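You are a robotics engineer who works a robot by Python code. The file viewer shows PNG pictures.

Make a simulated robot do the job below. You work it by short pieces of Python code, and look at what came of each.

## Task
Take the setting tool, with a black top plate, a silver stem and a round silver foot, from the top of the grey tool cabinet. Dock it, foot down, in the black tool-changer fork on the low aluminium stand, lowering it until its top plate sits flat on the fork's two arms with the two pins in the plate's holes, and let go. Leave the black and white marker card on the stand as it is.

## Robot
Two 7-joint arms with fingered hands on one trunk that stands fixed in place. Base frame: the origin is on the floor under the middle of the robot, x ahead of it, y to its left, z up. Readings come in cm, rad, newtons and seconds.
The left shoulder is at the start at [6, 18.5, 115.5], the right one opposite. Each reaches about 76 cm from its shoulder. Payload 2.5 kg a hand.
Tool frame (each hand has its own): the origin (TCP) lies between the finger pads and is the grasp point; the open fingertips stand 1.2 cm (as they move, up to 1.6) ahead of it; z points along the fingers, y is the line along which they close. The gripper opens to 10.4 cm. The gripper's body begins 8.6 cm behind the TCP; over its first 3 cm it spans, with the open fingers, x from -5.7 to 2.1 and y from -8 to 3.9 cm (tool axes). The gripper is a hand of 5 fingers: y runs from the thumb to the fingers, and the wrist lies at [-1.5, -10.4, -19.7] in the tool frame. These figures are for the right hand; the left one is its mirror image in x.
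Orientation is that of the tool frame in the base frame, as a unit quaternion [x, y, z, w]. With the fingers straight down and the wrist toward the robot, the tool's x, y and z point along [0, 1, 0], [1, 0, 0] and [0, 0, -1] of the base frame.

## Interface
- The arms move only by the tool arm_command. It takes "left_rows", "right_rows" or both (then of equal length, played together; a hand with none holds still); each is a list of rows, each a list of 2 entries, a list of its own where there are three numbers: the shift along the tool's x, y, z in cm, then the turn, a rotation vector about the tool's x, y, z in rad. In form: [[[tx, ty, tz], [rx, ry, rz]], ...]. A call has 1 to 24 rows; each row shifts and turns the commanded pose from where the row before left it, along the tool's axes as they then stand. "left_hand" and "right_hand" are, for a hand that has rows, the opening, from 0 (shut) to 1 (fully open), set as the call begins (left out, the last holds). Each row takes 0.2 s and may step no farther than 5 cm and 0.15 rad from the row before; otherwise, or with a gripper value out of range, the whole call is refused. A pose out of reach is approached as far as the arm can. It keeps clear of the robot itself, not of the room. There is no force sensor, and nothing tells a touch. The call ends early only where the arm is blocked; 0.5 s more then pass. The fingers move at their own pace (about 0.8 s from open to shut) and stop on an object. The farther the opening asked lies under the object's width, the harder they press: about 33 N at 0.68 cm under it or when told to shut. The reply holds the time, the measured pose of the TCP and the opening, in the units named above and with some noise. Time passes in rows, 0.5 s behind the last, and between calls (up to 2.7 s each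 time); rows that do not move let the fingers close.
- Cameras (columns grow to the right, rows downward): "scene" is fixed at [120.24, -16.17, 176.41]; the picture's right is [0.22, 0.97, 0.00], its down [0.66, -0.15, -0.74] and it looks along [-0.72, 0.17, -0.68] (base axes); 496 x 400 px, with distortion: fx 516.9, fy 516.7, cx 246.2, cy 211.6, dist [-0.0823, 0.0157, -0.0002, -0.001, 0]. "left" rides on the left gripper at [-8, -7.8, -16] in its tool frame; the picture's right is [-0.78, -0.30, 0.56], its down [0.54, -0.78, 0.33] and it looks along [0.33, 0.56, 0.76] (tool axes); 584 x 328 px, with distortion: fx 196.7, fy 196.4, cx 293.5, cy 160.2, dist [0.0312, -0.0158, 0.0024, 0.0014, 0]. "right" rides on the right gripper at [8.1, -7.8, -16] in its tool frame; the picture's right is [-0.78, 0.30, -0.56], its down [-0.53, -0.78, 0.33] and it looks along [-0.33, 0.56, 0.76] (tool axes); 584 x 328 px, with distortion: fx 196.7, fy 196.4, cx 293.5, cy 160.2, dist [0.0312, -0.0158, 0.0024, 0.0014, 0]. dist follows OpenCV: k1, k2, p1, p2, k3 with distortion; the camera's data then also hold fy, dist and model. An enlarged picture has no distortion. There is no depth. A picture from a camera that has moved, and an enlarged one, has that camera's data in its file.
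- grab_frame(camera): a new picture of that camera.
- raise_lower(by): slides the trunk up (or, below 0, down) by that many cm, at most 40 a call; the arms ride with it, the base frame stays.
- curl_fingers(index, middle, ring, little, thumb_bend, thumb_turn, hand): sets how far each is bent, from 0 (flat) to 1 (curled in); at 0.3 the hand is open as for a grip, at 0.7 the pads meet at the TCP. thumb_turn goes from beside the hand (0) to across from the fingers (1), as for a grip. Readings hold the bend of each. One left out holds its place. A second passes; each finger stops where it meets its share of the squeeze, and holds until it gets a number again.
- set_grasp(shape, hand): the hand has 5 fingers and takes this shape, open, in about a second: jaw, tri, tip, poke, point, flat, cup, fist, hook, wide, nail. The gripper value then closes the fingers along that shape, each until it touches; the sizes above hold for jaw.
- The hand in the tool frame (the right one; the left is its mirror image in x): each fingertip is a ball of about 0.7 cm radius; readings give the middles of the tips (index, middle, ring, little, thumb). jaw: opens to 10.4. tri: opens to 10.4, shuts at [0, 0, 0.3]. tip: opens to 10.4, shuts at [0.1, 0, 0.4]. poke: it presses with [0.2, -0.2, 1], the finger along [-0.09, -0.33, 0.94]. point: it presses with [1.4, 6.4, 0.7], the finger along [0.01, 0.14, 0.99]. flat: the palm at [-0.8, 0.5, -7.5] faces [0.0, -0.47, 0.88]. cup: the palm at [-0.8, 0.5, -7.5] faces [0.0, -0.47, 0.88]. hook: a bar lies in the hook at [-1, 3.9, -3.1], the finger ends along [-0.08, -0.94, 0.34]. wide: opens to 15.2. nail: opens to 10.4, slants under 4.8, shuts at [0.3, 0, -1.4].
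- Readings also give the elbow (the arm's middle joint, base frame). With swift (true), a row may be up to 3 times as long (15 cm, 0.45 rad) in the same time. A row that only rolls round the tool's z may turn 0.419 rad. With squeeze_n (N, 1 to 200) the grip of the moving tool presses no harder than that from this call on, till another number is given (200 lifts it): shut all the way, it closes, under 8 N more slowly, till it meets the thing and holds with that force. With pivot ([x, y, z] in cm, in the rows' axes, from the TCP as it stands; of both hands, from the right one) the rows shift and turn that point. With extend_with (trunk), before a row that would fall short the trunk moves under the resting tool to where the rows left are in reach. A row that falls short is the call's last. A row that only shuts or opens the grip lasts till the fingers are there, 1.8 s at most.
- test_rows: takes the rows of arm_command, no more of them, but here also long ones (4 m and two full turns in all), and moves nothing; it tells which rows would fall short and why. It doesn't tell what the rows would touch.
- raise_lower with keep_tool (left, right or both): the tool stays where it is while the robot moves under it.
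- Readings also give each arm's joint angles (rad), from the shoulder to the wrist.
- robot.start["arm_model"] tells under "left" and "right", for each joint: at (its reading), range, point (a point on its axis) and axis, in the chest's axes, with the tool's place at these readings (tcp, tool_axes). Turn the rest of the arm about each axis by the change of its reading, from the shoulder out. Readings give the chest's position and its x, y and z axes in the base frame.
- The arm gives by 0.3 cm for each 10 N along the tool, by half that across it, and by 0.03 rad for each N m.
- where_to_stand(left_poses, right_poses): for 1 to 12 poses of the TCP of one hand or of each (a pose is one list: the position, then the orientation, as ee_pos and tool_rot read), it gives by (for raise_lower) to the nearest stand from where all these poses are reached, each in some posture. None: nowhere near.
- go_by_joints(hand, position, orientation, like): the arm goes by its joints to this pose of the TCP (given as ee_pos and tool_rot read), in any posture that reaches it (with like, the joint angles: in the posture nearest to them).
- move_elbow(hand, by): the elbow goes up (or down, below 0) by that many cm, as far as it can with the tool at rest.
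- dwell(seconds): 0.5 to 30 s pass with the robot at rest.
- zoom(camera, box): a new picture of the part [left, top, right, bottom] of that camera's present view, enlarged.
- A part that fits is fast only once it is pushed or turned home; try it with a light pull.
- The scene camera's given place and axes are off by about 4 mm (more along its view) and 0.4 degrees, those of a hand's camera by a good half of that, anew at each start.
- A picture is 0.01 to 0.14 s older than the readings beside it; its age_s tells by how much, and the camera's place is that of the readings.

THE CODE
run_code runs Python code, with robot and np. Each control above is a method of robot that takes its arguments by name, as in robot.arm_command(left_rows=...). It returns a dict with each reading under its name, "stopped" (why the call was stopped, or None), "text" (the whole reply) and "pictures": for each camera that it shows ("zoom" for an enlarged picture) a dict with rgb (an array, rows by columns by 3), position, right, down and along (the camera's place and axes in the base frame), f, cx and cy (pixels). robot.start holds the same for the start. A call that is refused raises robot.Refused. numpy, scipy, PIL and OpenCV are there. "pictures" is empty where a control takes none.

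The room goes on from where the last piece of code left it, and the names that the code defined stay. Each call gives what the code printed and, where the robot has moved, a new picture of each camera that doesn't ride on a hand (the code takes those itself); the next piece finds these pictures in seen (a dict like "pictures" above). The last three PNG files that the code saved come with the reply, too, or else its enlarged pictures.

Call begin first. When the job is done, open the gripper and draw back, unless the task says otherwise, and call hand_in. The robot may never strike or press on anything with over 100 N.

Request:
begin()

```text
The code runs in /workdir/runs/start0.
clock: 0.0
left_ee_pos: [30.04, 43.9, 104.7]
left_tool_rot: [0.707, 0.707, 0.0, 0.0]
left_width: 10.39
left_shape: jaw
left_bend: [0.3, 0.3, 0.3, 0.3, 0.3, 0.97]
left_fingertips: [[-0.64, 5.89, 0.29], [1.13, 5.88, 0.37], [2.77, 6.0, 0.02], [4.33, 5.68, -1.83], [0.02, -5.9, 0.33]]
left_joint angles: [-0.49, 1.094, 1.271, 2.03, 1.435, -1.737, 0.0]
left_elbow: [1.52, 43.14, 105.43]
right_ee_pos: [48.13, 7.46, 110.67]
right_tool_rot: [0.707, 0.707, 0.0, -0.001]
right_width: 10.37
right_shape: jaw
right_bend: [0.3, 0.3, 0.3, 0.3, 0.3, 0.97]
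right_fingertips: [[0.63, 5.85, 0.29], [-1.14, 5.89, 0.34], [-2.83, 5.98, 0.05], [-4.27, 5.68, -1.86], [-0.03, -5.87, 0.16]]
right_joint angles: [2.019, 0.087, -1.581, 1.424, -1.761, 1.515, -1.796]
right_elbow: [30.25, -18.84, 127.15]
trunk travel left (down, up): [-55.0, 39.0]
chest position: [0.12, -0.08, 115.48]
chest axes: [[1.0, 0.0, 0.0], [0.0, 1.0, 0.0], [0.0, 0.0, 1.0]]
at 0 s; pictures: scene
```

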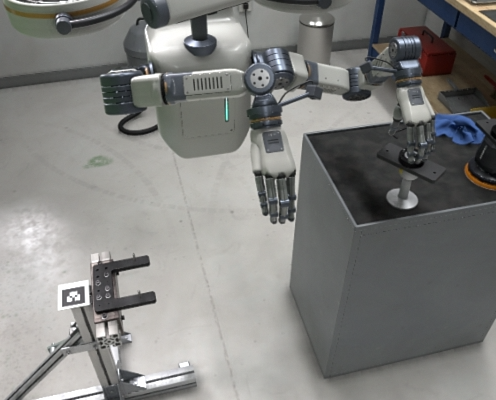

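```python
from PIL import Image
import cv2, json
print({k:(v if k not in('pictures',) else None) for k,v in robot.start.items()})
def save(p,name):
    Image.fromarray(p['rgb']).save(name)
z1=robot.zoom(camera='scene',box=[360,120,460,220]); 
print(z1.keys()); print({k:v for k,v in z1['pictures']['zoom'].items() if k!='rgb'}, z1['pictures']['zoom']['rgb'].shape)
save(z1['pictures']['zoom'],'z1.png')
z2=robot.zoom(camera='scene',box=[50,235,170,355]); save(z2['pictures']['zoom'],'z2.png')
l=robot.grab_frame(camera='left'); save(l['pictures']['left'],'l.png')
print({k:v for k,v in l['pictures']['left'].items() if k!='rgb'})
```

```text
{'stopped': None, 'text': 'clock: 0.0\nleft_ee_pos: [30.04, 43.9, 104.7]\nleft_tool_rot: [0.707, 0.707, 0.0, 0.0]\nleft_width: 10.39\nleft_shape: jaw\nleft_bend: [0.3, 0.3, 0.3, 0.3, 0.3, 0.97]\nleft_fingertips: [[-0.64, 5.89, 0.29], [1.13, 5.88, 0.37], [2.77, 6.0, 0.02], [4.33, 5.68, -1.83], [0.02, -5.9, 0.33]]\nleft_joint angles: [-0.49, 1.094, 1.271, 2.03, 1.435, -1.737, 0.0]\nleft_elbow: [1.52, 43.14, 105.43]\nright_ee_pos: [48.13, 7.46, 110.67]\nright_tool_rot: [0.707, 0.707, 0.0, -0.001]\nright_width: 10.37\nright_shape: jaw\nright_bend: [0.3, 0.3, 0.3, 0.3, 0.3, 0.97]\nright_fingertips: [[0.63, 5.85, 0.29], [-1.14, 5.89, 0.34], [-2.83, 5.98, 0.05], [-4.27, 5.68, -1.86], [-0.03, -5.87, 0.16]]\nright_joint angles: [2.019, 0.087, -1.581, 1.424, -1.761, 1.515, -1.796]\nright_elbow: [30.25, -18.84, 127.15]\ntrunk travel left (down, up): [-55.0, 39.0]\nchest position: [0.12, -0.08, 115.48]\nchest axes: [[1.0, 0.0, 0.0], [0.0, 1.0, 0.0], [0.0, 0.0, 1.0]]', 'clock': 0.0, 'left_ee_pos': [30.04, 43.9, 104.7], 'left_tool_rot': [0.707, 0.707, 0.0, 0.0], 'left_width': 10.39, 'left_shape': 'jaw', 'left_bend': [0.3, 0.3, 0.3, 0.3, 0.3, 0.97], 'left_fingertips':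 [[-0.64, 5.89, 0.29], [1.13, 5.88, 0.37], [2.77, 6.0, 0.02], [4.33, 5.68, -1.83], [0.02, -5.9, 0.33]], 'left_joint angles': [-0.49, 1.094, 1.271, 2.03, 1.435, -1.737, 0.0], 'left_elbow': [1.52, 43.14, 105.43], 'right_ee_pos': [48.13, 7.46, 110.67], 'right_tool_rot': [0.707, 0.707, 0.0, -0.001], 'right_width': 10.37, 'right_shape': 'jaw', 'right_bend': [0.3, 0.3, 0.3, 0.3, 0.3, 0.97], 'right_fingertips': [[0.63, 5.85, 0.29], [-1.14, 5.89, 0.34], [-2.83, 5.98, 0.05], [-4.27, 5.68, -1.86], [-0.03, -5.87, 0.16]], 'right_joint angles': [2.019, 0.087, -1.581, 1.424, -1.761, 1.515, -1.796], 'right_elbow': [30.25, -18.84, 127.15], 'trunk travel left (down, up)': [-55.0, 39.0], 'chest position': [0.12, -0.08, 115.48], 'chest axes': [[1.0, 0.0, 0.0], [0.0, 1.0, 0.0], [0.0, 0.0, 1.0]], 'pictures': None, 'arm_model': {'left': {'at': [-0.49026, 1.09485, 1.27008, 2.02912, 1.43536, -1.73678, 0.00035], 'range': [[-1.15192, 2.96706], [-0.40143, 2.56563], [-2.56563, 2.56563], [0.03491, 2.51327], [-2.86234, 2.86234], [-2.00713, 2.00713], [-3.00197, 3.00197]], 'point': [[6.0, 12.62, 0.0], [6.0, 18.5, 0.0], [4.25, 25.7, -3.27], [1.5, 43.37, -9.7], [7.42, 45.35, -3.85], [19.59, 45.34, 8.98], [22.9, 45.33, 4.59]], 'axis': [[0.0, -1.0, 0.0], [0.8822, 0.0, -0.4709], [0.2158, -0.8888, 0.4042], [0.7187, -0.1357, -0.6819], [-0.6882, 0.0008, -0.7255], [-0.001, -1.0, -0.0001], [-0.6018, 0.0005, 0.7987]], 'slides': [False, False, False, False, False, False, False], 'tcp': [30.03, 43.83, -10.74], 'tool_axes': [[0.0007, 1.0, -0.0001], [1.0, -0.0007, -0.0001], [-0.0001, -0.0001, -1.0]]}, 'right': {'at': [2.01847, 0.08674, -1.58179, 1.42471, -1.76174, 1.51512, -1.79647], 'range': [[-1.15192, 2.96706], [-0.40143, 2.56563], [-2.56563, 2.56563], [0.03491, 2.51327], [-2.86234, 2.86234], [-2.00713, 2.00713],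 [-3.00197, 3.00197]], 'point': [[6.0, -12.62, 0.0], [6.0, -18.5, 0.0], [13.28, -19.2, 3.49], [30.41, -18.84, 11.7], [33.94, -11.21, 13.29], [37.7, 5.99, 14.88], [41.01, 5.99, 10.49]], 'axis': [[0.0, -1.0, 0.0], [0.4329, 0.0, -0.9014], [0.8981, -0.0866, 0.4313], [-0.432, 0.011, 0.9018], [0.2127, 0.973, 0.09], [-0.7785, 0.2244, -0.5862], [0.6014, -0.0004, -0.7989]], 'slides': [False, False, False, False, False, False, False], 'tcp': [48.13, 7.48, -4.84], 'tool_axes': [[0.0008, 1.0, 0.0001], [1.0, -0.0008, -0.0005], [-0.0005, 0.0001, -1.0]]}}}
dict_keys(['stopped', 'text', '3.87 times; it has an f, cx and cy of its own', 'pictures'])
{'position': array([120.24, -16.17, 176.41]), 'right': array([0.2244, 0.9745, 0.    ]), 'down': array([ 0.6602, -0.152 , -0.7355]), 'along': array([-0.7168,  0.1651, -0.6775]), 'f': 2002.3, 'cx': -395.1, 'cy': 361.2, 'age_s': 0.036} (394, 496, 3)
{'position': array([ 22.22,  35.88, 120.76]), 'right': array([-0.2959, -0.7764, -0.5565]), 'down': array([-0.7765,  0.5347, -0.3332]), 'along': array([ 0.5563,  0.3335, -0.7611]), 'f': 196.7, 'cx': 293.5, 'cy': 160.2, 'fy': 196.4, 'dist': array([ 0.0312, -0.0158,  0.0024,  0.0014,  0.    ]), 'model': 'radial', 'age_s': 0.039}
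at 0 s; pictures: z1.png, z2.png, l.png
```

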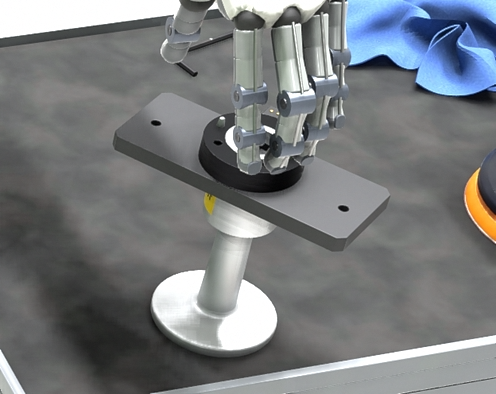

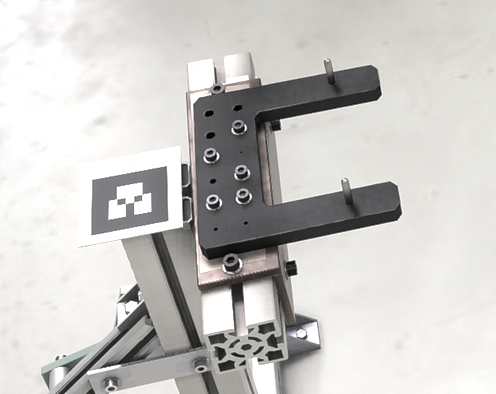

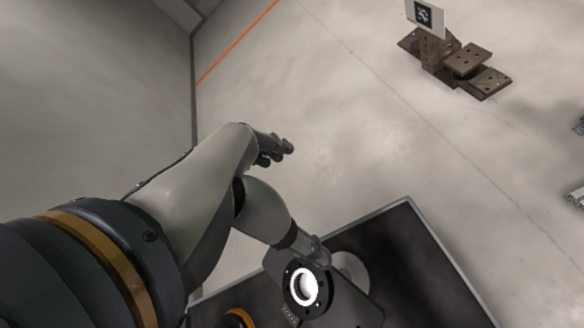

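```python
from scipy.spatial.transform import Rotation as Rot
np.set_printoptions(precision=2,suppress=True,linewidth=160)
PICS={}
def keep(p,name):
    PICS[name]=p; save(p,name+'.png'); return p
def Z(cam,box,name):
    return keep(robot.zoom(camera=cam,box=box)['pictures']['zoom'],name)
def G(cam,name):
    return keep(robot.grab_frame(camera=cam)['pictures'][cam],name)
PICS['s_tool']=z1['pictures']['zoom']; PICS['s_fork']=z2['pictures']['zoom']; PICS['l0']=l['pictures']['left']
def ray(p,uv):
    if isinstance(p,str): p=PICS[p]
    fx=p['f']; fy=p.get('fy',fx)
    if 'dist' in p and p['dist'] is not None:
        K=np.array([[fx,0,p['cx']],[0,fy,p['cy']],[0,0,1.]])
        x,y=cv2.undistortPoints(np.array([[uv]],float),K,np.array(p['dist'],float))[0,0]
    else: x=(uv[0]-p['cx'])/fx; y=(uv[1]-p['cy'])/fy
    d=x*np.array(p['right'])+y*np.array(p['down'])+np.array(p['along'])
    return np.array(p['position'],float),d/np.linalg.norm(d)
def proj(p,X):
    if isinstance(p,str): p=PICS[p]
    v=np.array(X,float)-p['position']
    c=np.array([v@p['right'],v@p['down'],v@p['along']])
    fx=p['f']; fy=p.get('fy',fx)
    K=np.array([[fx,0,p['cx']],[0,fy,p['cy']],[0,0,1.]])
    d=np.array(p['dist'],float) if 'dist' in p else np.zeros(5)
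    return cv2.projectPoints(c[None],np.zeros(3),np.zeros(3),K,d)[0][0,0]
def tri(*obs):
    A=np.zeros((3,3));b=np.zeros(3);rs=[]
    for p,uv in obs:
        o,d=ray(p,uv);M=np.eye(3)-np.outer(d,d);A+=M;b+=M@o;rs.append((o,d))
    X=np.linalg.solve(A,b)
    return X,[round(float(np.linalg.norm(np.cross(X-o,d))),2) for o,d in rs]
def onz(p,uv,z):
    o,d=ray(p,uv); return o+d*(z-o[2])/d[2]
Z('left',[240,228,400,328],'l_tool')
G('right','r0')
p=Z('scene',[250,70,496,400],'s_cab')
```

```text
at 0 s; pictures: l_tool.png, r0.png, s_cab.png
```

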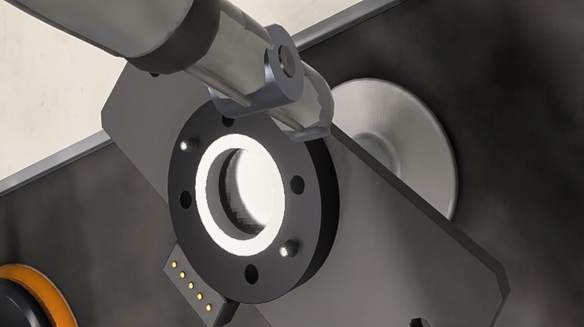

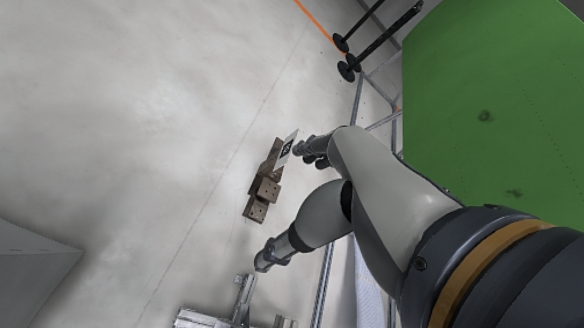

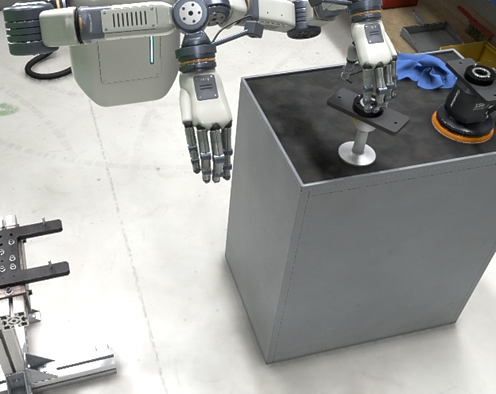

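```python
print('holeA',tri(('s_tool',(156,123)),('l_tool',(418,322))))
print('holeB',tri(('s_tool',(343,208)),('l_tool',(155,72))))
print('pin',tri(('s_tool',(222,120)),('l_tool',(286,250))))
print('foot',tri(('s_tool',(214,311)),('l_tool',(378,165))))
for z in (30,40,50,60,70,80):
    a=onz('s_fork',(331,80),z);b=onz('s_fork',(349,202),z);print(z,a,b,np.linalg.norm(a-b))
```

```text
holeA (array([18.17, 46.96, 94.36]), [0.31, 0.31])
holeB (array([29.28, 55.2 , 93.97]), [0.19, 0.19])
pin (array([21.3 , 49.86, 96.36]), [0.22, 0.22])
foot (array([22.91, 52.14, 79.98]), [0.19, 0.19])
30 [-17.82 -28.03  30.  ] [  0.8  -27.34  30.  ] 18.629413070136003
40 [ -8.39 -27.22  40.  ] [  8.95 -26.58  40.  ] 17.3569990908903
50 [  1.04 -26.41  50.  ] [ 17.11 -25.81  50.  ] 16.08458511164463
60 [ 10.47 -25.6   60.  ] [ 25.27 -25.05  60.  ] 14.812171132398943
70 [ 19.9  -24.79  70.  ] [ 33.43 -24.29  70.  ] 13.53975715315327
80 [ 29.33 -23.98  80.  ] [ 41.59 -23.53  80.  ] 12.267343173907582
at 0 s; pictures: none, as the robot has not moved
```

```python
ST=dict(robot.start)
def upd(r):
    global ST
    if 'left_ee_pos' in r: ST=r
    if r.get('stopped'): print('STOPPED:',r['stopped'])
    return r
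def pose(h): return np.array(ST[h+'_ee_pos'],float),Rot.from_quat(ST[h+'_tool_rot'])
CMD={h:pose(h) for h in('left','right')}
def Rdown(yaw_deg):
    a=np.radians(yaw_deg); y=np.array([np.cos(a),np.sin(a),0]); z=np.array([0,0,-1.]); x=np.cross(y,z)
    return Rot.from_matrix(np.column_stack([x,y,z]))
def rows_to(p0,R0,p1,R1,ds=3.,da=0.1,n=None):
    p1=np.array(p1,float); rv=(R0.inv()*R1).as_rotvec()
    if n is None: n=max(1,int(np.ceil(max(np.linalg.norm(p1-p0)/ds,np.linalg.norm(rv)/da))))
    rows=[]
    for i in range(n):
        Ri=R0*Rot.from_rotvec(rv*i/n)
        rows.append([Ri.inv().apply((p1-p0)/n).tolist(),(rv/n).tolist()])
    return rows
def show(h):
    p,R=pose(h); M=R.as_matrix()
    print(h,'pos',p,'y',M[:,1].round(3),'z',M[:,2].round(3),'w',ST[h+'_width'],'q',ST[h+'_joint angles'],'elb',ST[h+'_elbow'],'chest',ST['chest position'],'t',ST['clock'])
def move(h,p1,R1=None,ds=3.,da=0.1,n=None,quiet=False,**kw):
    p0,R0=CMD[h]
    if R1 is None: R1=R0
    rows=rows_to(p0,R0,p1,R1,ds,da,n)
    for i in range(0,len(rows),24):
        r=upd(robot.arm_command(**{h+'_rows':rows[i:i+24]},**kw))
        if r['stopped']:
            CMD[h]=pose(h); print(r['text'][:300]); show(h); return r
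    CMD[h]=(np.array(p1,float),R1)
    if not quiet: show(h)
    return r
def test(h,*wps):
    p0,R0=CMD[h]; rows=[]
    for p1,R1 in wps:
        rows+=rows_to(p0,R0,p1,R1,n=1); p0,R0=np.array(p1,float),R1
    r=robot.test_rows(**{h+'_rows':rows}); print(r['text'])
for uv in [(303,135),(356,225),(495,205)]: print(onz(robot.start['pictures']['scene'],uv,79.5))
test('left',([23.7,51,108],Rdown(-53)),([23.7,51,96],Rdown(-53)),([23.7,51,108],Rdown(-53)),([35,10,108],Rdown(-70)),([25,-10,90],Rdown(-88)),([25,-24.7,71],Rdown(-88)))
q=lambda R:R.as_quat().tolist()
print(robot.where_to_stand(left_poses=[[25,-24.7,70]+q(Rdown(-88)),[25,-10,74]+q(Rdown(-88))])['text'])
```

```text
[-14.55  34.17  79.5 ]
[29.58 35.17 79.5 ]
[31.   77.54 79.5 ]
left hand would fall short: row 5, 6 (row 5: joint 1, 2 at its end (1 is at the shoulder); short by 9.4 cm and 0.105 rad; another posture of the arm reaches the last pose; with extend_with the robot looks for a place from which the rows are in reach)
left fingertips at the last pose, as now bent (base frame): [[24.5, -30.6, 70.8], [26.2, -30.6, 70.7], [27.9, -30.7, 71.1], [29.4, -30.3, 73.0], [24.7, -18.9, 70.9]]
by: -10.0
at 0 s; pictures: scene
```

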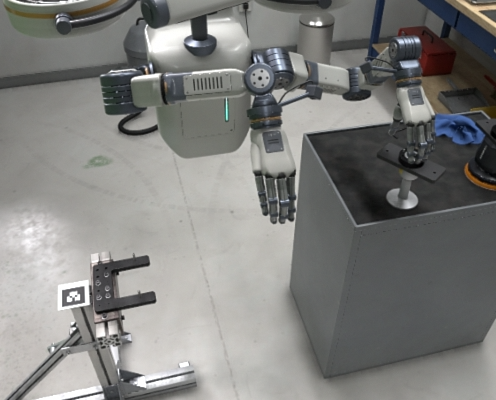

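```python
move('left',[30,44,110])
move('left',[19,56,110],Rdown(-20))
G('left','l1')
c=proj('l1',[23.7,51,92]);print(c)
Z('left',[c[0]-80,c[1]-50,c[0]+80,c[1]+50],'l1z')
Z('scene',[370,130,453,213],'s_tool2')
```

```text
left pos [ 30.04  43.83 109.98] y [1. 0. 0.] z [ 0.  0. -1.] w 10.39 q [-0.431, 1.25, 1.333, 1.934, 1.511, -1.843, 0.052] elb [3.72, 44.86, 109.12] chest [0.12, -0.08, 115.48] t 0.9
left pos [ 18.88  55.98 110.13] y [ 0.94 -0.35  0.  ] z [ 0. -0. -1.] w 10.39 q [-1.038, 1.22, 1.974, 1.279, 1.689, -2.009, -0.864] elb [-0.77, 44.34, 112.49] chest [-0.01, 0.03, 115.68] t 2.6
[355.42 178.11]
at 3 s; pictures: scene, l1.png, l1z.png, s_tool2.png
```

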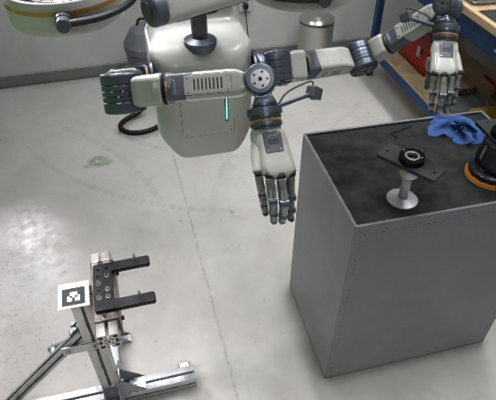

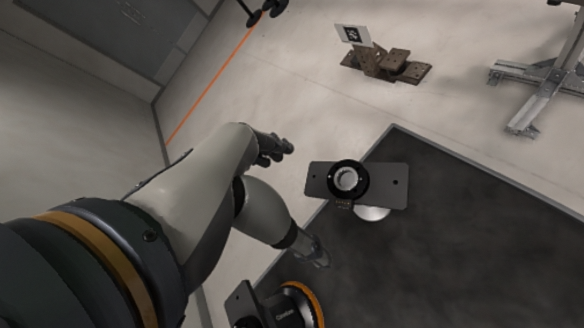

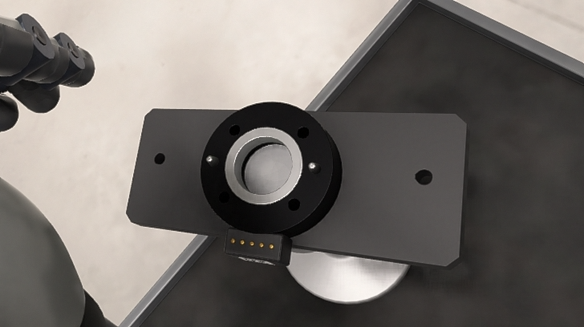

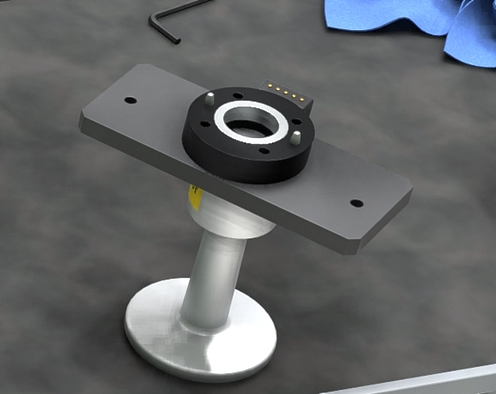

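```python
move('left',[28,58,106],Rdown(-50))
G('left','l2')
c=proj('l2',[23.7,51,92]);print(c)
Z('left',[c[0]-90,c[1]-55,c[0]+90,c[1]+55],'l2z')
move('left',[23,60,102],Rdown(-50))
G('left','l3')
c=proj('l3',[23.7,51,92]);print(c)
Z('left',[c[0]-90,c[1]-55,c[0]+90,c[1]+55],'l3z')
```

```text
left pos [ 27.99  58.   106.1 ] y [ 0.64 -0.77  0.  ] z [ 0. -0. -1.] w 10.39 q [-0.902, 1.691, 1.41, 0.532, 1.852, -1.993, -1.607] elb [10.0, 44.98, 118.75] chest [-0.04, -0.08, 115.58] t 4.3
[386.88 174.75]
left pos [ 22.98  59.81 101.96] y [ 0.65 -0.76  0.  ] z [ 0. -0. -1.] w 10.39 q [-0.871, 1.541, 1.393, 0.574, 1.778, -2.005, -1.721] elb [6.95, 45.56, 115.92] chest [-0.02, -0.06, 115.57] t 5.3
[346.1  150.54]
at 5 s; pictures: scene, l2z.png, l3.png, l3z.png
```

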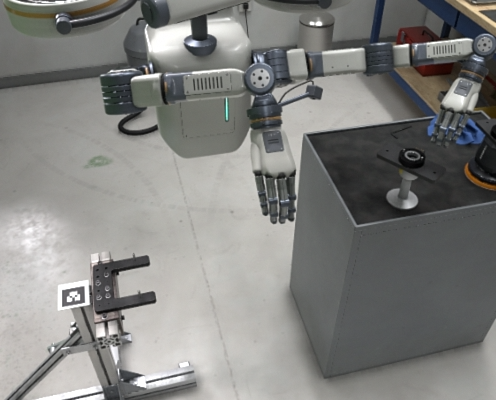

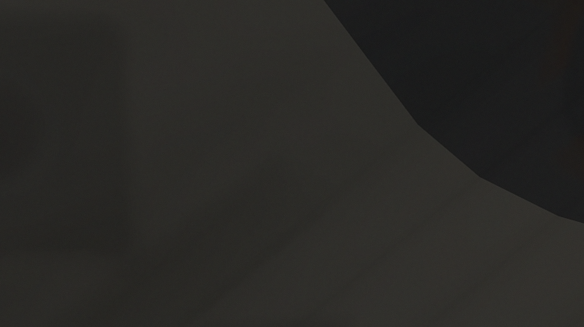

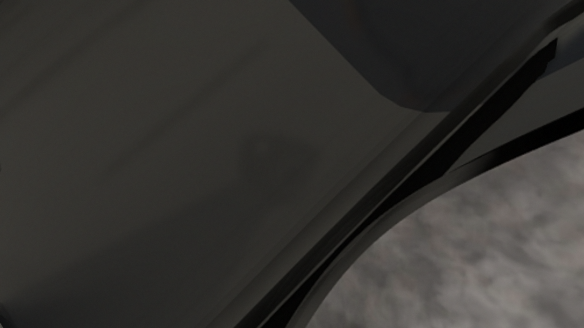

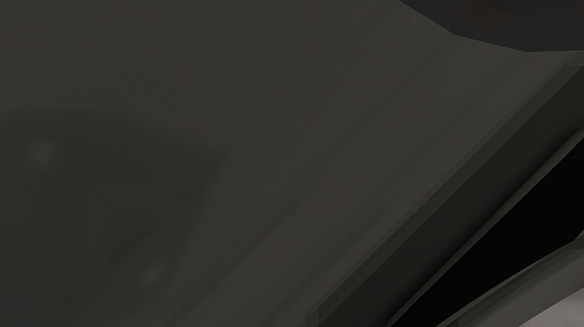

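```python
move('left',[25,55,108],Rdown(-30))
r=upd(robot.raise_lower(by=15,keep_tool='left')); print(r['text'])
CMD['right']=pose('right')
G('left','l2')
```

```text
left pos [ 25.1   54.97 108.12] y [ 0.86 -0.5  -0.  ] z [-0.  0. -1.] w 10.39 q [-0.723, 1.342, 1.573, 1.211, 1.684, -1.963, -0.96] elb [3.49, 45.04, 112.19] chest [-0.01, -0.06, 115.57] t 6.7
clock: 9.6
left_ee_pos: [24.95, 54.92, 108.03]
left_tool_rot: [0.867, 0.498, 0.0, -0.002]
left_width: 10.39
left_shape: jaw
left_bend: [0.3, 0.3, 0.3, 0.3, 0.3, 0.97]
left_fingertips: [[-0.64, 5.89, 0.29], [1.13, 5.88, 0.37], [2.77, 6.0, 0.02], [4.33, 5.68, -1.83], [0.02, -5.9, 0.33]]
left_joint angles: [-0.728, 1.08, 1.192, 1.316, 1.712, -1.606, -1.166]
left_elbow: [-0.77, 43.28, 121.42]
right_ee_pos: [48.17, 7.51, 125.55]
right_tool_rot: [0.708, 0.706, 0.0, -0.001]
right_width: 10.37
right_shape: jaw
right_bend: [0.3, 0.3, 0.3, 0.3, 0.3, 0.97]
right_fingertips: [[0.63, 5.85, 0.29], [-1.14, 5.89, 0.34], [-2.83, 5.98, 0.05], [-4.27, 5.68, -1.86], [-0.03, -5.87, 0.16]]
right_joint angles: [2.019, 0.087, -1.583, 1.424, -1.759, 1.515, -1.796]
right_elbow: [30.38, -19.14, 142.51]
trunk travel left (down, up): [-70.0, 24.0]
chest position: [0.03, 0.01, 130.47]
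chest axes: [[1.0, 0.0, 0.0], [0.0, 1.0, 0.0], [0.0, 0.0, 1.0]]
at 10 s; pictures: scene, l2.png
```

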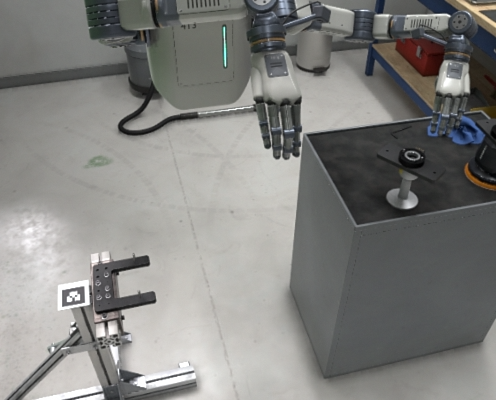

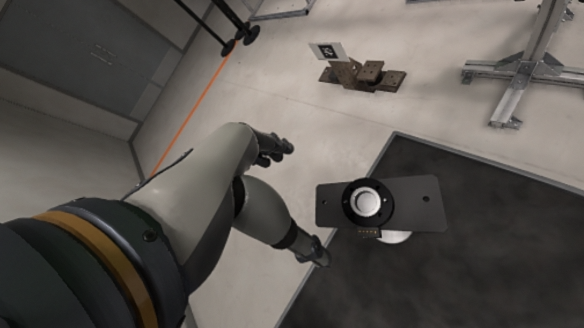

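```python
c=proj('l2',[23.7,51,92]);print(c)
Z('left',[c[0]-80,c[1]-50,c[0]+80,c[1]+50],'l2z')
move('left',[19,55,103],Rdown(-25))
G('left','l3')
c=proj('l3',[23.7,51,92]);print(c)
Z('left',[c[0]-90,c[1]-55,c[0]+90,c[1]+55],'l3z')
save(PICS['l2z'],'l2z.png')
```

```text
[372.25 199.06]
left pos [ 19.04  54.88 102.98] y [ 0.91 -0.42 -0.  ] z [ 0.  0. -1.] w 10.39 q [-0.777, 0.846, 1.26, 1.403, 1.634, -1.583, -1.236] elb [-5.09, 40.0, 118.29] chest [0.04, 0.02, 130.48] t 10.7
[331.73 170.74]
at 11 s; pictures: scene, l3.png, l3z.png, l2z.png
```

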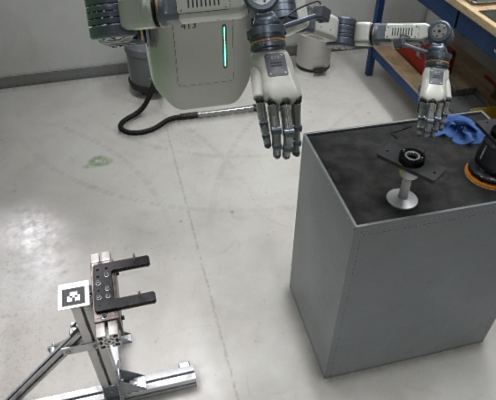

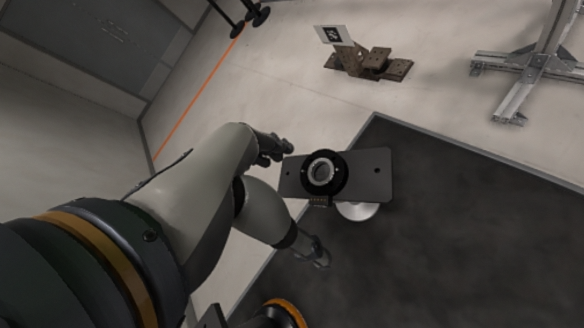

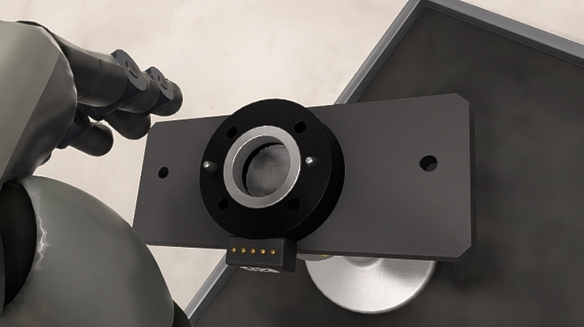

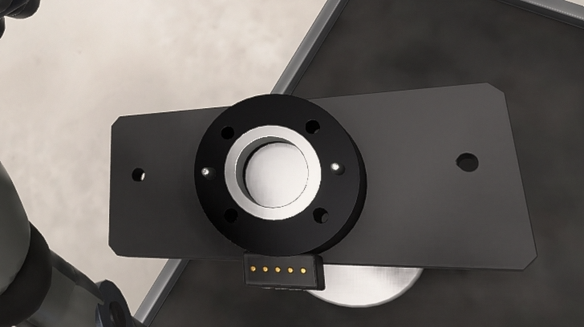

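```python
obs={
'hA':[('l1z',(423.5,177)),('l2z',(467.5,162)),('l3z',(428.5,163)),('s_tool2',(130.5,100.5))],
'hB':[('l1z',(160,158.5)),('l2z',(138.5,175)),('l3z',(163,172.5)),('s_tool2',(357,203.5))],
'ringc':[('l1z',(264,166)),('l2z',(272.5,172.5)),('l3z',(262,166.5)),('s_tool2',(251,121))],
'gold_mid':[('l1z',(252,244)),('l2z',(278.5,270)),('l3z',(253.5,251)),('s_tool2',(285.5,92.5))],
'rh1':[('l1z',(303.5,132)),('l2z',(313,127)),('l3z',(300,127)),('s_tool2',(205,124))],
'rh2':[('l1z',(235,130.5)),('l2z',(227,133)),('l3z',(232,132)),('s_tool2',(264,151))],
'rh3':[('l1z',(225,197)),('l2z',(231,214.5)),('l3z',(224,203)),('s_tool2',(296,121.5))],
'rh4':[('l1z',(293.5,205)),('l2z',(320.5,215)),('l3z',(293,204)),('s_tool2',(238,96))],
}
for k,o in obs.items():
    print(k,tri(*o),tri(*o[:3]))
zt=94.1
for nm,pts in {'l2z':[(119,116),(111,125),(108,245),(116,256),(524,270),(538,255),(504,93),(490,84)],'s_tool2':[(82,110),(140,64),(152,64),(405,178),(413,187),(361,238),(349,240),(87,118)]}.items():
    P=np.array([onz(nm,u,zt) for u in pts]); 
    A=onz(nm,dict(obs['hA'])[nm],zt);B=onz(nm,dict(obs['hB'])[nm],zt);C=(A+B)/2;u=(B-A)/np.linalg.norm(B-A);v=np.cross([0,0,1],u)
    print(nm,C,np.linalg.norm(B-A),np.degrees(np.arctan2(u[1],u[0])));print(np.c_[(P-C)@u,(P-C)@v])
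```

```text
hA (array([17.63, 47.52, 93.66]), [0.3, 0.1, 0.15, 0.47]) (array([17.79, 47.62, 93.35]), [0.16, 0.1, 0.1])
hB (array([29.24, 55.52, 93.75]), [0.24, 0.09, 0.13, 0.32]) (array([29.69, 55.71, 93.14]), [0.13, 0.11, 0.06])
ringc (array([23.11, 51.85, 95.51]), [0.26, 0.11, 0.13, 0.37]) (array([23.46, 51.97, 94.91]), [0.14, 0.1, 0.07])
gold_mid (array([20.93, 55.11, 95.45]), [0.28, 0.11, 0.13, 0.38]) (array([21.23, 55.31, 94.86]), [0.16, 0.11, 0.08])
rh1 (array([22.73, 49.31, 95.42]), [0.27, 0.1, 0.14, 0.42]) (array([22.99, 49.41, 95.01]), [0.15, 0.1, 0.08])
rh2 (array([25.73, 51.39, 95.42]), [0.27, 0.13, 0.11, 0.4]) (array([26.15, 51.5 , 94.8 ]), [0.14, 0.09, 0.06])
rh3 (array([23.65, 54.34, 95.48]), [0.25, 0.13, 0.12, 0.37]) (array([24.07, 54.53, 94.77]), [0.13, 0.1, 0.05])
rh4 (array([20.68, 52.33, 95.45]), [0.29, 0.1, 0.13, 0.42]) (array([20.91, 52.47, 95.05]), [0.15, 0.12, 0.07])
l2z [23.41 51.56 94.1 ] 13.923208974096813 34.43853794287028
[[ 8.12 -3.14]
 [ 8.58 -2.69]
 [ 8.6   3.39]
 [ 8.14  3.9 ]
 [-8.08  3.89]
 [-8.57  3.37]
 [-8.54 -2.6 ]
 [-8.15 -3.01]]
s_tool2 [23.77 50.82 94.1 ] 14.194409474517544 34.63536894321438
[[-8.67 -2.69]
 [-8.59  3.56]
 [-8.07  4.04]
 [ 7.99  3.9 ]
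 [ 8.69  3.44]
 [ 8.67 -2.61]
 [ 8.28 -3.21]
 [-8.05 -3.16]]
at 11 s; pictures: none, as the robot has not moved
```

```python
from scipy.optimize import least_squares
AM=robot.start['arm_model']
def fk(h,qq,chest):
    m=AM[h]; T=np.eye(4); pts=[]
    for i in range(7):
        p=np.array(m['point'][i]); a=np.array(m['axis'][i]); a=a/np.linalg.norm(a)
        pts.append(T[:3,:3]@p+T[:3,3]+chest)
        R=Rot.from_rotvec(a*(qq[i]-m['at'][i])).as_matrix(); Ti=np.eye(4);Ti[:3,:3]=R;Ti[:3,3]=p-R@p; T=T@Ti
    P=T[:3,:3]@np.array(m['tcp'])+T[:3,3]+chest
    Rm=T[:3,:3]@np.array(m['tool_axes']).T
    return P,Rot.from_matrix(Rm),np.array(pts)
P,R,pts=fk('left',ST['left_joint angles'],np.array(ST['chest position']));print(P,R.as_quat(),ST['left_ee_pos'],ST['left_tool_rot'])
def camgap(h,P,R,pts):
    c=P+R.apply([-8 if h=='left' else 8.1,-7.8,-16]); a,b=pts[3],pts[5]; t=np.clip((c-a)@(b-a)/((b-a)@(b-a)),0,1); return np.linalg.norm(c-a-t*(b-a))
def iks(h,P,R,cz,n=30,seed=0):
    rng=np.random.default_rng(seed); rg=np.array(AM[h]['range']); ch=np.array([0,0,cz]); out=[]
    def f(qq):
        p,r,_=fk(h,qq,ch); return np.r_[p-P,20*(R.inv()*r).as_rotvec()]
    for k in range(n):
        s=least_squares(f,rng.uniform(rg[:,0],rg[:,1]),bounds=(rg[:,0],rg[:,1]),max_nfev=60)
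        if s.cost<1e-3:
            p,r,pts=fk(h,s.x,ch); mg=np.min(np.minimum(s.x-rg[:,0],rg[:,1]-s.x)); out.append((mg,s.x,pts[3],camgap(h,p,r,pts)))
    out.sort(key=lambda t:-t[0]); return out
for cz in (95,100,105,110,115):
    print('cz',cz)
    for o in iks('left',np.array([25,-24.3,70]),Rdown(-88),cz,n=16)[:4]: print('  ',round(o[0],2),o[1],o[2],round(o[3],1))
zr=95.45
A=np.array([17.63,47.52,93.7]);B=np.array([29.24,55.52,93.7]);C=(A+B)/2;u=(B-A)/np.linalg.norm(B-A);v=np.cross([0,0,1],u)
for nm,pts in {'l1z':[(227,231),(281,237),(279,255),(225,249),(201,168),(332,168),(266,102)],'l3z':[(228,238),(283,239),(282,265),(226,263)]}.items():
    P=np.array([onz(nm,k,zr) for k in pts]);print(np.c_[(P-C)@u,(P-C)@v])
```

```text
[ 19.    55.   103.02] [ 0.84  0.54  0.   -0.  ] [19.04, 54.88, 102.98] [0.843, 0.537, 0.001, -0.001]
cz 95
   0.21 [ 1.49 -0.19 -1.7   1.68  1.21 -0.87  0.45] [32.02 11.43 92.56] 10.5
   0.2 [ 1.54 -0.2  -1.74  1.68  1.24 -0.82  0.48] [32.06 11.24 93.88] 10.5
   0.01 [ 0.55 -0.39 -1.03  1.68 -2.63  1.62  2.95] [19.51  6.54 74.82] 10.3
   0.0 [ 0.54 -0.4  -1.02  1.68 -2.64  1.63  2.94] [19.23  6.38 74.73] 10.3
cz 100
   0.21 [ 0.87 -0.19 -1.39  1.62  0.81 -1.22  0.1 ] [26.26 11.51 83.47] 10.5
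   0.19 [ 0.77 -0.21 -1.31  1.62  0.73 -1.29  0.02] [24.46 10.94 81.69] 10.5
   0.08 [ 0.49 -0.32 -1.09  1.62 -2.64  1.47  2.91] [18.57  8.36 78.27] 10.4
   0.07 [ 1.73 -0.33 -2.06  1.62  1.24 -0.45  0.7 ] [ 30.86   8.18 102.91] 10.5
cz 105
   0.24 [ 0.99 -0.16 -1.64  1.53  0.87 -0.95  0.21] [27.98 12.19 90.52] 10.5
   0.19 [ 0.57 -0.22 -1.25  1.53  0.6  -1.24 -0.15] [20.53 10.88 83.47] 10.5
   0.11 [ 1.46 -0.29 -2.05  1.53  1.08 -0.54  0.62] [ 31.09   9.05 101.23] 10.5
   0.0 [ 0.58 -0.21 -1.26  1.53 -2.54  1.23  3.  ] [20.79 10.97 83.61] 10.5
cz 110
   0.21 [ 1.03 -0.19 -1.83  1.4   0.9  -0.73  0.27] [28.08 11.41 96.04] 10.5
   0.15 [ 0.37 -0.25 -1.14  1.4  -2.68  1.17  2.77] [16.08 10.01 86.35] 10.4
   0.14 [ 0.35 -0.26 -1.12  1.4   0.45 -1.18 -0.39] [15.67  9.82 86.25] 10.4
   0.0 [ 1.44 -0.4  -2.26  1.4   0.98 -0.35  0.8 ] [ 29.9    6.62 105.48] 10.5
cz 115
   0.21 [ 0.67 -0.19 -1.57  1.22  0.73 -0.8  -0.1 ] [22.21 11.53 94.47] 10.5
   0.13 [ 0.3  -0.27 -1.1   1.22  0.44 -1.02 -0.5 ] [14.48  9.49 90.92] 10.4
   0.12 [ 0.29 -0.28 -1.09  1.22  0.43 -1.02 -0.51] [14.23  9.37 90.88] 10.4
   0.12 [ 1.06 -0.28 -2.07  1.22  0.95 -0.49  0.36] [ 27.74   9.25 101.79] 10.5
[[ 1.66  3.99]
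 [-1.12  3.93]
 [-1.14  4.78]
 [ 1.62  4.89]
 [ 3.67  0.84]
 [-3.13  0.37]
 [ 0.59 -2.93]]
[[ 1.32  3.97]
 [-1.45  3.92]
 [-1.5   5.04]
 [ 1.28  5.11]]
at 11 s; pictures: none, as the robot has not moved
```

```python
move('left',[22,53,110],Rdown(-25))
test('right',([48,-15,115],Rdown(0)),([38,-32,100],Rdown(0)),([30,-32,88],Rdown(0)),([36,-30,86],Rdown(60)))
```

```text
left pos [ 21.95  52.97 110.01] y [ 0.91 -0.42 -0.  ] z [-0.  0. -1.] w 10.39 q [-0.806, 0.941, 1.368, 1.546, 1.677, -1.655, -1.0] elb [-4.16, 41.64, 120.49] chest [0.04, 0.0, 130.56] t 11.7
right hand would fall short: row 3, 4 (row 3: joint 3, 5 at its end (1 is at the shoulder); short by 6.0 cm and 0.0 rad; another posture of the arm reaches the last pose; with extend_with the robot looks for a place from which the rows are in reach)
right fingertips at the last pose, as now bent (base frame): [[38.4, -24.8, 85.8], [40.0, -25.5, 85.7], [41.4, -26.4, 86.1], [42.6, -27.3, 88.0], [33.1, -35.2, 85.9]]
at 12 s; pictures: scene
```

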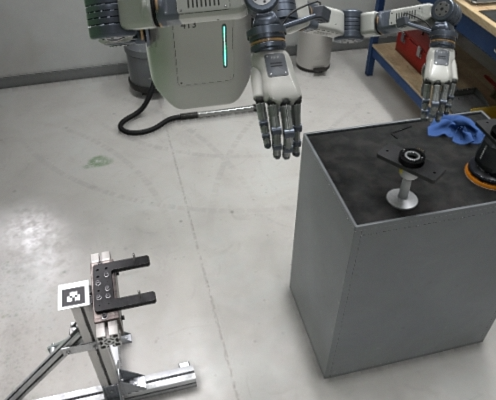

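```python
for o in iks('right',np.array([36,-32,102]),Rdown(0),130.5,n=24)[:8]: print('  ',round(o[0],2),o[1],o[2],round(o[3],1))
for o in iks('right',np.array([30,-32,88]),Rdown(0),130.5,n=24)[:8]: print('  ',round(o[0],2),o[1],o[2],round(o[3],1))
```

```text
0.25 [-0.7   1.21  0.48  2.26 -2.28  1.   -2.55] [  1.75 -44.08 122.72] 10.6
   0.25 [ 1.9   1.75 -2.25  2.26  0.84 -0.82  0.79] [  3.28 -45.34 128.25] 10.6
   0.25 [ 1.94  1.76 -2.29  2.26  0.84 -0.83  0.78] [  3.19 -45.31 128.  ] 10.6
   0.25 [ 1.25  1.71 -1.66  2.26 -2.33  0.74 -2.25] [  4.31 -45.52 130.87] 10.6
   0.2 [-0.95  1.33  0.65  2.26  0.85 -0.89  0.71] [  2.59 -45.   126.12] 10.6
   0.12 [ 0.19 -0.03  0.72  2.26  0.29 -1.88 -0.58] [ 12.64 -19.08 104.26] 8.4
   0.02 [ 1.65 -0.38  2.03  2.26  2.4   1.47  1.08] [ 31.74 -10.19 131.65] 7.2
   0.02 [-0.07  0.34  0.53  2.26 -2.56  1.69  2.99] [  5.98 -28.36 105.29] 10.4
   0.44 [-0.55  0.3   0.43  2.07  0.61 -1.01 -0.25] [ -5.74 -27.22 107.72] 10.6
   0.44 [-0.61  0.45  0.35  2.07  0.61 -0.91 -0.07] [ -6.29 -30.92 109.83] 10.6
   0.44 [-0.65  0.56  0.3   2.07  0.59 -0.85  0.05] [ -6.25 -33.24 111.38] 10.6
   0.44 [-0.43  1.48 -0.56  2.07 -0.13 -0.55  1.6 ] [  6.1  -45.3  126.67] 10.6
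   0.44 [-0.37  1.49 -0.63  2.07 -0.14 -0.55  1.62] [  6.32 -45.32 126.81] 10.6
   0.44 [ 0.84  1.52 -1.88  2.07 -0.22 -0.56  1.77] [  8.02 -45.37 127.86] 10.6
   0.24 [ 1.27  1.51 -2.33  2.07 -0.25 -0.57  1.83] [  8.66 -45.34 128.22] 10.6
   0.07 [-0.78  1.04  0.07  2.07 -2.79  0.6  -2.4 ] [ -2.1  -41.89 119.55] 10.6
at 12 s; pictures: none, as the robot has not moved
```

```python
def gbj(h,P,R,like=None):
    kw={} if like is None else {'like':[float(x) for x in like]}
    r=upd(robot.go_by_joints(hand=h,position=[float(x) for x in P],orientation=R.as_quat().tolist(),**kw))
    CMD[h]=(np.array(P,float),R) if not r['stopped'] else pose(h)
    show(h); return r
try:
    gbj('right',[42,-32,102],Rdown(0),like=[-0.2,0.5,0.35,2.0,0.6,-1.3,-0.1])
    G('right','r1')
except robot.Refused as e: print(e)
```

```text
right pos [ 41.98 -31.93 102.1 ] y [ 1.  0. -0.] z [-0.  0. -1.] w 10.38 q [0.028, 0.67, 0.229, 2.051, 0.682, -1.468, 0.133] elb [8.32, -35.65, 109.68] chest [0.01, 0.02, 130.45] t 17.1
at 17 s; pictures: scene, r1.png
```

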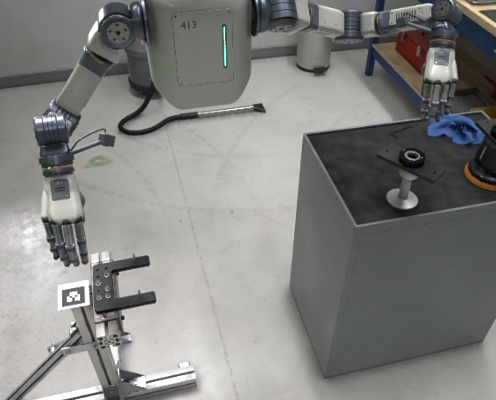

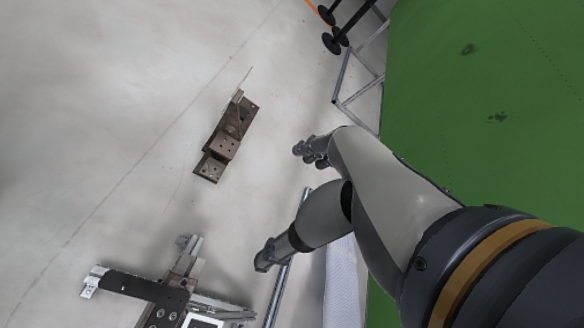

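```python
move('right',[28,-30,88],Rdown(0))
G('right','r2'); c=proj('r2',[25,-26,68]);print(c)
Z('right',[c[0]-90,c[1]-55,c[0]+90,c[1]+55],'r2z')
Z('scene',[85,243,168,326],'s_fork2')
```

```text
right pos [ 27.98 -29.86  87.94] y [1. 0. 0.] z [ 0.  0. -1.] w 10.38 q [-0.684, 0.37, 0.344, 2.15, 0.548, -0.902, -0.084] elb [-8.6, -28.92, 109.68] chest [0.01, 0.02, 130.45] t 19.0
[195.72 225.19]
at 19 s; pictures: scene, r2.png, r2z.png, s_fork2.png
```

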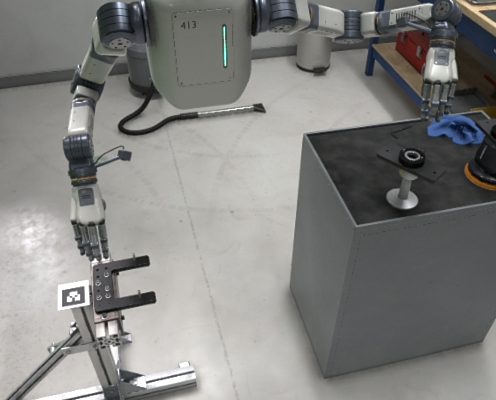

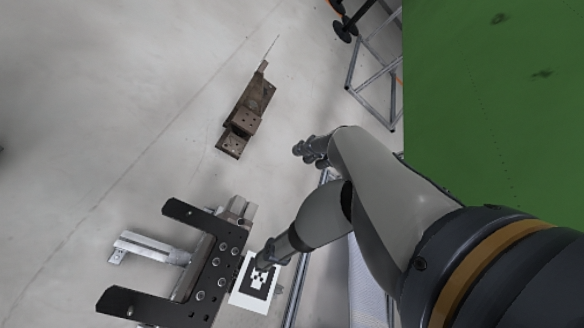

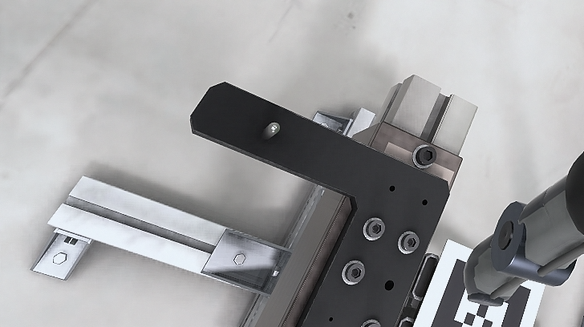

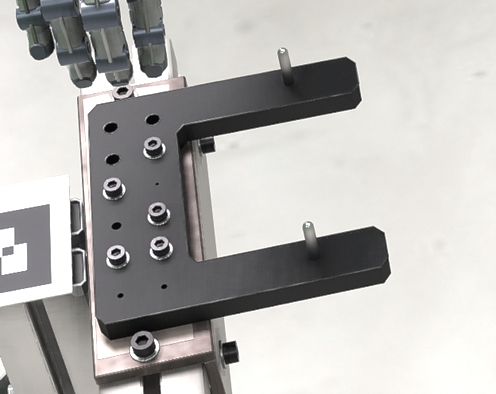

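```python
Z('right',[80,190,300,328],'r2y')
move('right',[22,-24,84],Rdown(0))
G('right','r3'); c=proj('r3',[25,-26,68]);print(c)
Z('right',[c[0]-115,c[1]-70,c[0]+115,c[1]+70],'r3z')
move('right',[32,-20,82],Rdown(25))
G('right','r4'); c=proj('r4',[25,-26,68]);print(c)
save(PICS['r2y'],'r2y.png');save(PICS['r3z'],'r3z.png');save(PICS['r4'],'r4.png')
```

```text
right pos [ 22.06 -23.93  83.94] y [ 1.  0. -0.] z [-0.  0. -1.] w 10.38 q [-0.88, 0.202, 0.173, 2.175, 0.298, -0.672, -0.042] elb [-13.04, -24.16, 112.19] chest [0.01, 0.01, 130.41] t 20.4
[254.16 205.21]
right pos [ 32.05 -19.98  82.07] y [0.91 0.42 0.  ] z [ 0. -0. -1.] w 10.38 q [-0.401, 0.51, -0.122, 1.888, 0.567, -0.768, -0.253] elb [-1.41, -31.56, 107.79] chest [0.0, 0.03, 130.41] t 21.8
[225.28 288.13]
at 22 s; pictures: scene, r2y.png, r3z.png, r4.png
```

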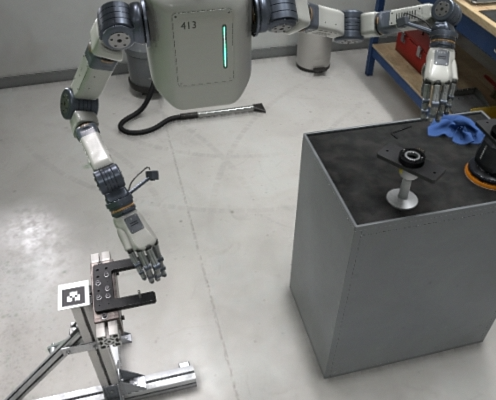

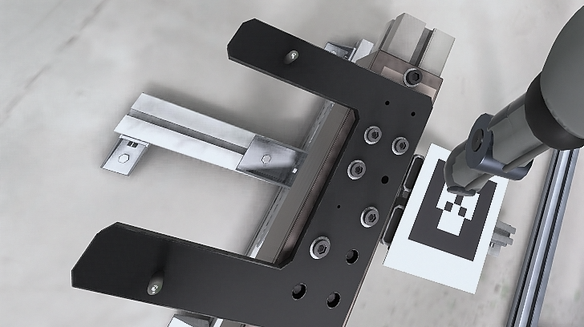

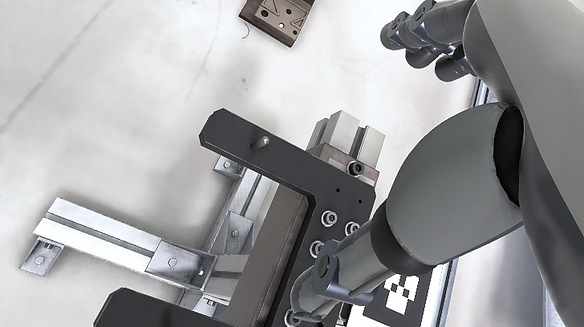

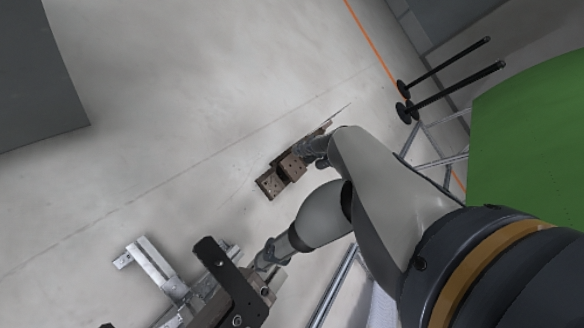

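```python
obsF={
'tip1':[('s_fork2',(308,223)),('r2y',(295,54)),('r3z',(266,139)),('r2z',(274,127))],
'tip0':[('s_fork2',(283,49)),('r2y',(153,289))],
'h1':[('s_fork2',(164,286.5)),('r2y',(387.5,102.5)),('r3z',(338,189)),('r2z',(392.5,188))],
'h2':[('s_fork2',(120.5,295.5)),('r2y',(413,114.5)),('r3z',(360.5,200.5)),('r2z',(424,202))],
'h3':[('s_fork2',(116.5,226)),('r2y',(385,180)),('r2z',(389.5,285))],
'h4':[('s_fork2',(152.5,119)),('r2y',(298.5,291.5))],
'h5':[('s_fork2',(110.5,128)),('r2y',(333,299.5))],
}
for k,o in obsF.items(): print(k,tri(*o))
```

```text
tip1 (array([ 26.87, -24.5 ,  64.95]), [0.33, 0.02, 0.26, 0.08])
tip0 (array([ 12.73, -25.06,  65.14]), [0.25, 0.25])
h1 (array([ 27.14, -33.24,  61.76]), [0.42, 0.09, 0.28, 0.08])
h2 (array([ 27.19, -35.75,  61.69]), [0.42, 0.11, 0.25, 0.15])
h3 (array([ 21.86, -35.95,  61.69]), [0.35, 0.17, 0.18])
h4 (array([ 13.83, -33.62,  61.85]), [0.31, 0.31])
h5 (array([ 13.91, -36.2 ,  61.71]), [0.33, 0.33])
at 22 s; pictures: none, as the robot has not moved
```

```python
zf=61.72
for nm,pts in {'r2y':[(254,18),(243,20),(228,46),(229,58),(353,109),(358,118),(292,259),(280,268),(117,222),(98,233),(71,270),(72,286),(432,99),(288,60),(157,283)],'s_fork2':[(314,254),(288,84)]}.items():
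    print(np.array([onz(nm,k,zf) for k in pts]))
print('marker',tri(('s_fork',(180,147)),('r2y',(383,265))),tri(('s_fork',(183,228)),('r2y',(431,143))),tri(('s_fork',(77,162)),('r2y',(475,293))))
for cz in (90,95,100,105,110):
    print('cz',cz)
    for o in iks('left',np.array([19.8,-23.5,63.8]),Rdown(-88),cz,n=16)[:4]: print('  ',round(o[0],2),o[1],o[2],round(o[3],1))
for yaw in (-88,-60,-30,2):
    try: print(yaw,robot.where_to_stand(left_poses=[[19.8,-23.5,63.5]+q(Rdown(yaw)),[19.8,-23.5,68]+q(Rdown(yaw)),[20,-12,68]+q(Rdown(yaw))])['text'])
    except Exception as e: print(e)
```

```text
[[ 28.53 -20.69  61.72]
 [ 28.06 -20.13  61.72]
 [ 25.99 -20.36  61.72]
 [ 25.29 -20.9   61.72]
 [ 25.58 -30.81  61.72]
 [ 25.13 -31.52  61.72]
 [ 15.42 -31.9   61.72]
 [ 14.77 -31.43  61.72]
 [ 14.58 -21.16  61.72]
 [ 13.84 -20.64  61.72]
 [ 11.96 -20.63  61.72]
 [ 11.32 -21.18  61.72]
 [ 28.92 -36.69  61.72]
 [ 26.85 -24.5   61.72]
 [ 12.39 -25.06  61.72]]
[[ 26.52 -24.91  61.72]
 [ 12.53 -25.48  61.72]]
marker (array([ 16.58, -38.97,  60.93]), [0.28, 0.28]) (array([ 25.74, -38.79,  60.9 ]), [0.25, 0.25]) (array([ 16.68, -47.66,  61.15]), [0.47, 0.47])
cz 90
   0.2 [ 1.11 -0.2  -1.54  1.83  0.88 -1.21  0.46] [29.37 11.14 78.49] 10.5
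   0.19 [ 0.93 -0.22 -1.44  1.83  0.78 -1.35  0.33] [26.99 10.79 74.74] 10.5
   0.0 [ 2.01 -0.4  -2.03  1.83 -2.04  0.41 -2.  ] [28.26  6.31 99.42] 10.5
cz 95
   0.21 [ 0.68 -0.19 -1.41  1.77  0.61 -1.33  0.15] [22.72 11.53 74.89] 10.5
   0.15 [ 1.41 -0.25 -1.9   1.77  0.92 -0.8   0.76] [31.25  9.96 90.29] 10.5
   0.11 [ 1.53 -0.29 -1.97  1.77  0.93 -0.7   0.87] [31.25  8.9  93.18] 10.5
   0.03 [ 1.71 -0.38 -2.07  1.77  0.92 -0.54  1.07] [30.39  6.98 97.34] 10.5
cz 100
   0.25 [ 0.9  -0.15 -1.7   1.67  0.69 -1.01  0.37] [26.5  12.46 83.38] 10.5
   0.22 [ 0.41 -0.18 -1.31  1.67  0.44 -1.28 -0.1 ] [16.9  11.68 76.17] 10.5
   0.08 [ 1.41 -0.32 -2.09  1.67  0.8  -0.63  0.91] [30.58  8.31 95.02] 10.5
cz 105
   0.27 [ 0.72 -0.13 -1.68  1.53  0.6  -0.94  0.22] [23.35 12.91 84.98] 10.5
   0.26 [ 0.41 -0.15 -1.39  1.53  0.45 -1.1  -0.1 ] [16.88 12.62 80.92] 10.5
   0.08 [ 1.23 -0.32 -2.15  1.53  0.7  -0.59  0.86] [29.34  8.5  95.62] 10.5
   0.01 [ 0.37 -0.16 -1.35  1.53 -2.72  1.12  2.99] [15.87 12.39 80.54] 10.5
cz 110
   0.26 [ 0.61 -0.14 -1.68  1.36  0.56 -0.81  0.11] [20.94 12.64 88.19] 10.5
   0.18 [ 0.89 -0.22 -2.    1.36  0.64 -0.64  0.49] [25.67 10.78 93.08] 10.5
   0.12 [ 0.02 -0.28 -1.01  1.36  0.22 -1.05 -0.6 ] [ 7.61  9.39 84.56] 10.3
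   0.06 [ 0.2  -0.19 -1.22  1.36 -2.8   1.    2.77] [11.93 11.44 84.55] 10.5
-88 by: -50.0
-60 by: -50.0
-30 by: None
2 by: None
at 22 s; pictures: scene
```

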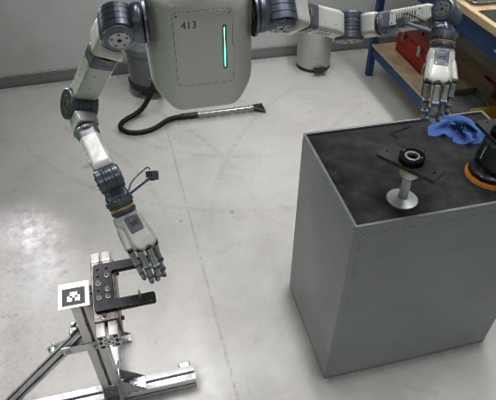

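```python
s0=robot.start['pictures']['scene']; s1=dict(seen['scene']); s1b=dict(s1); s1b['position']=np.array(s1['position'])-[0,0,14.95]
for a,b in [((227,122),(225,67)),((182,135),(178,85)),((233,131),(231,81)),((200,157),(200,108))]:
    print(tri((s0,a),(s1b,b)))
import time
for yaw in (-150,-135,-120,-105,-88,-75,-60,-45):
    t=time.time()
    out=[]
    for P in ([19.8,-24.4,63.5],[19.8,-24.4,68],[20,-12,68]):
        out.append(robot.where_to_stand(left_poses=[P+q(Rdown(yaw))])['text'])
    print(yaw,out,round(time.time()-t,1))
```

```text
(array([ 12.35,   3.73, 105.81]), [0.05, 0.05])
(array([ 3.89, -6.9 , 97.97]), [0.11, 0.11])
(array([ 5.68,  6.45, 98.38]), [0.12, 0.12])
(array([10.23, -2.91, 94.56]), [0.44, 0.44])
-150 ['by: None', 'by: None', 'by: -20.0'] 0.3
-135 ['by: -50.0', 'by: -40.0', 'by: -20.0'] 0.3
-120 ['by: -50.0', 'by: -40.0', 'by: -20.0'] 0.3
-105 ['by: -50.0', 'by: -40.0', 'by: -10.0'] 0.2
-88 ['by: -50.0', 'by: -40.0', 'by: -10.0'] 0.2
-75 ['by: -50.0', 'by: -40.0', 'by: -10.0'] 0.2
-60 ['by: -50.0', 'by: -40.0', 'by: -10.0'] 0.3
-45 ['by: None', 'by: None', 'by: -10.0'] 0.2
at 22 s; pictures: scene
```

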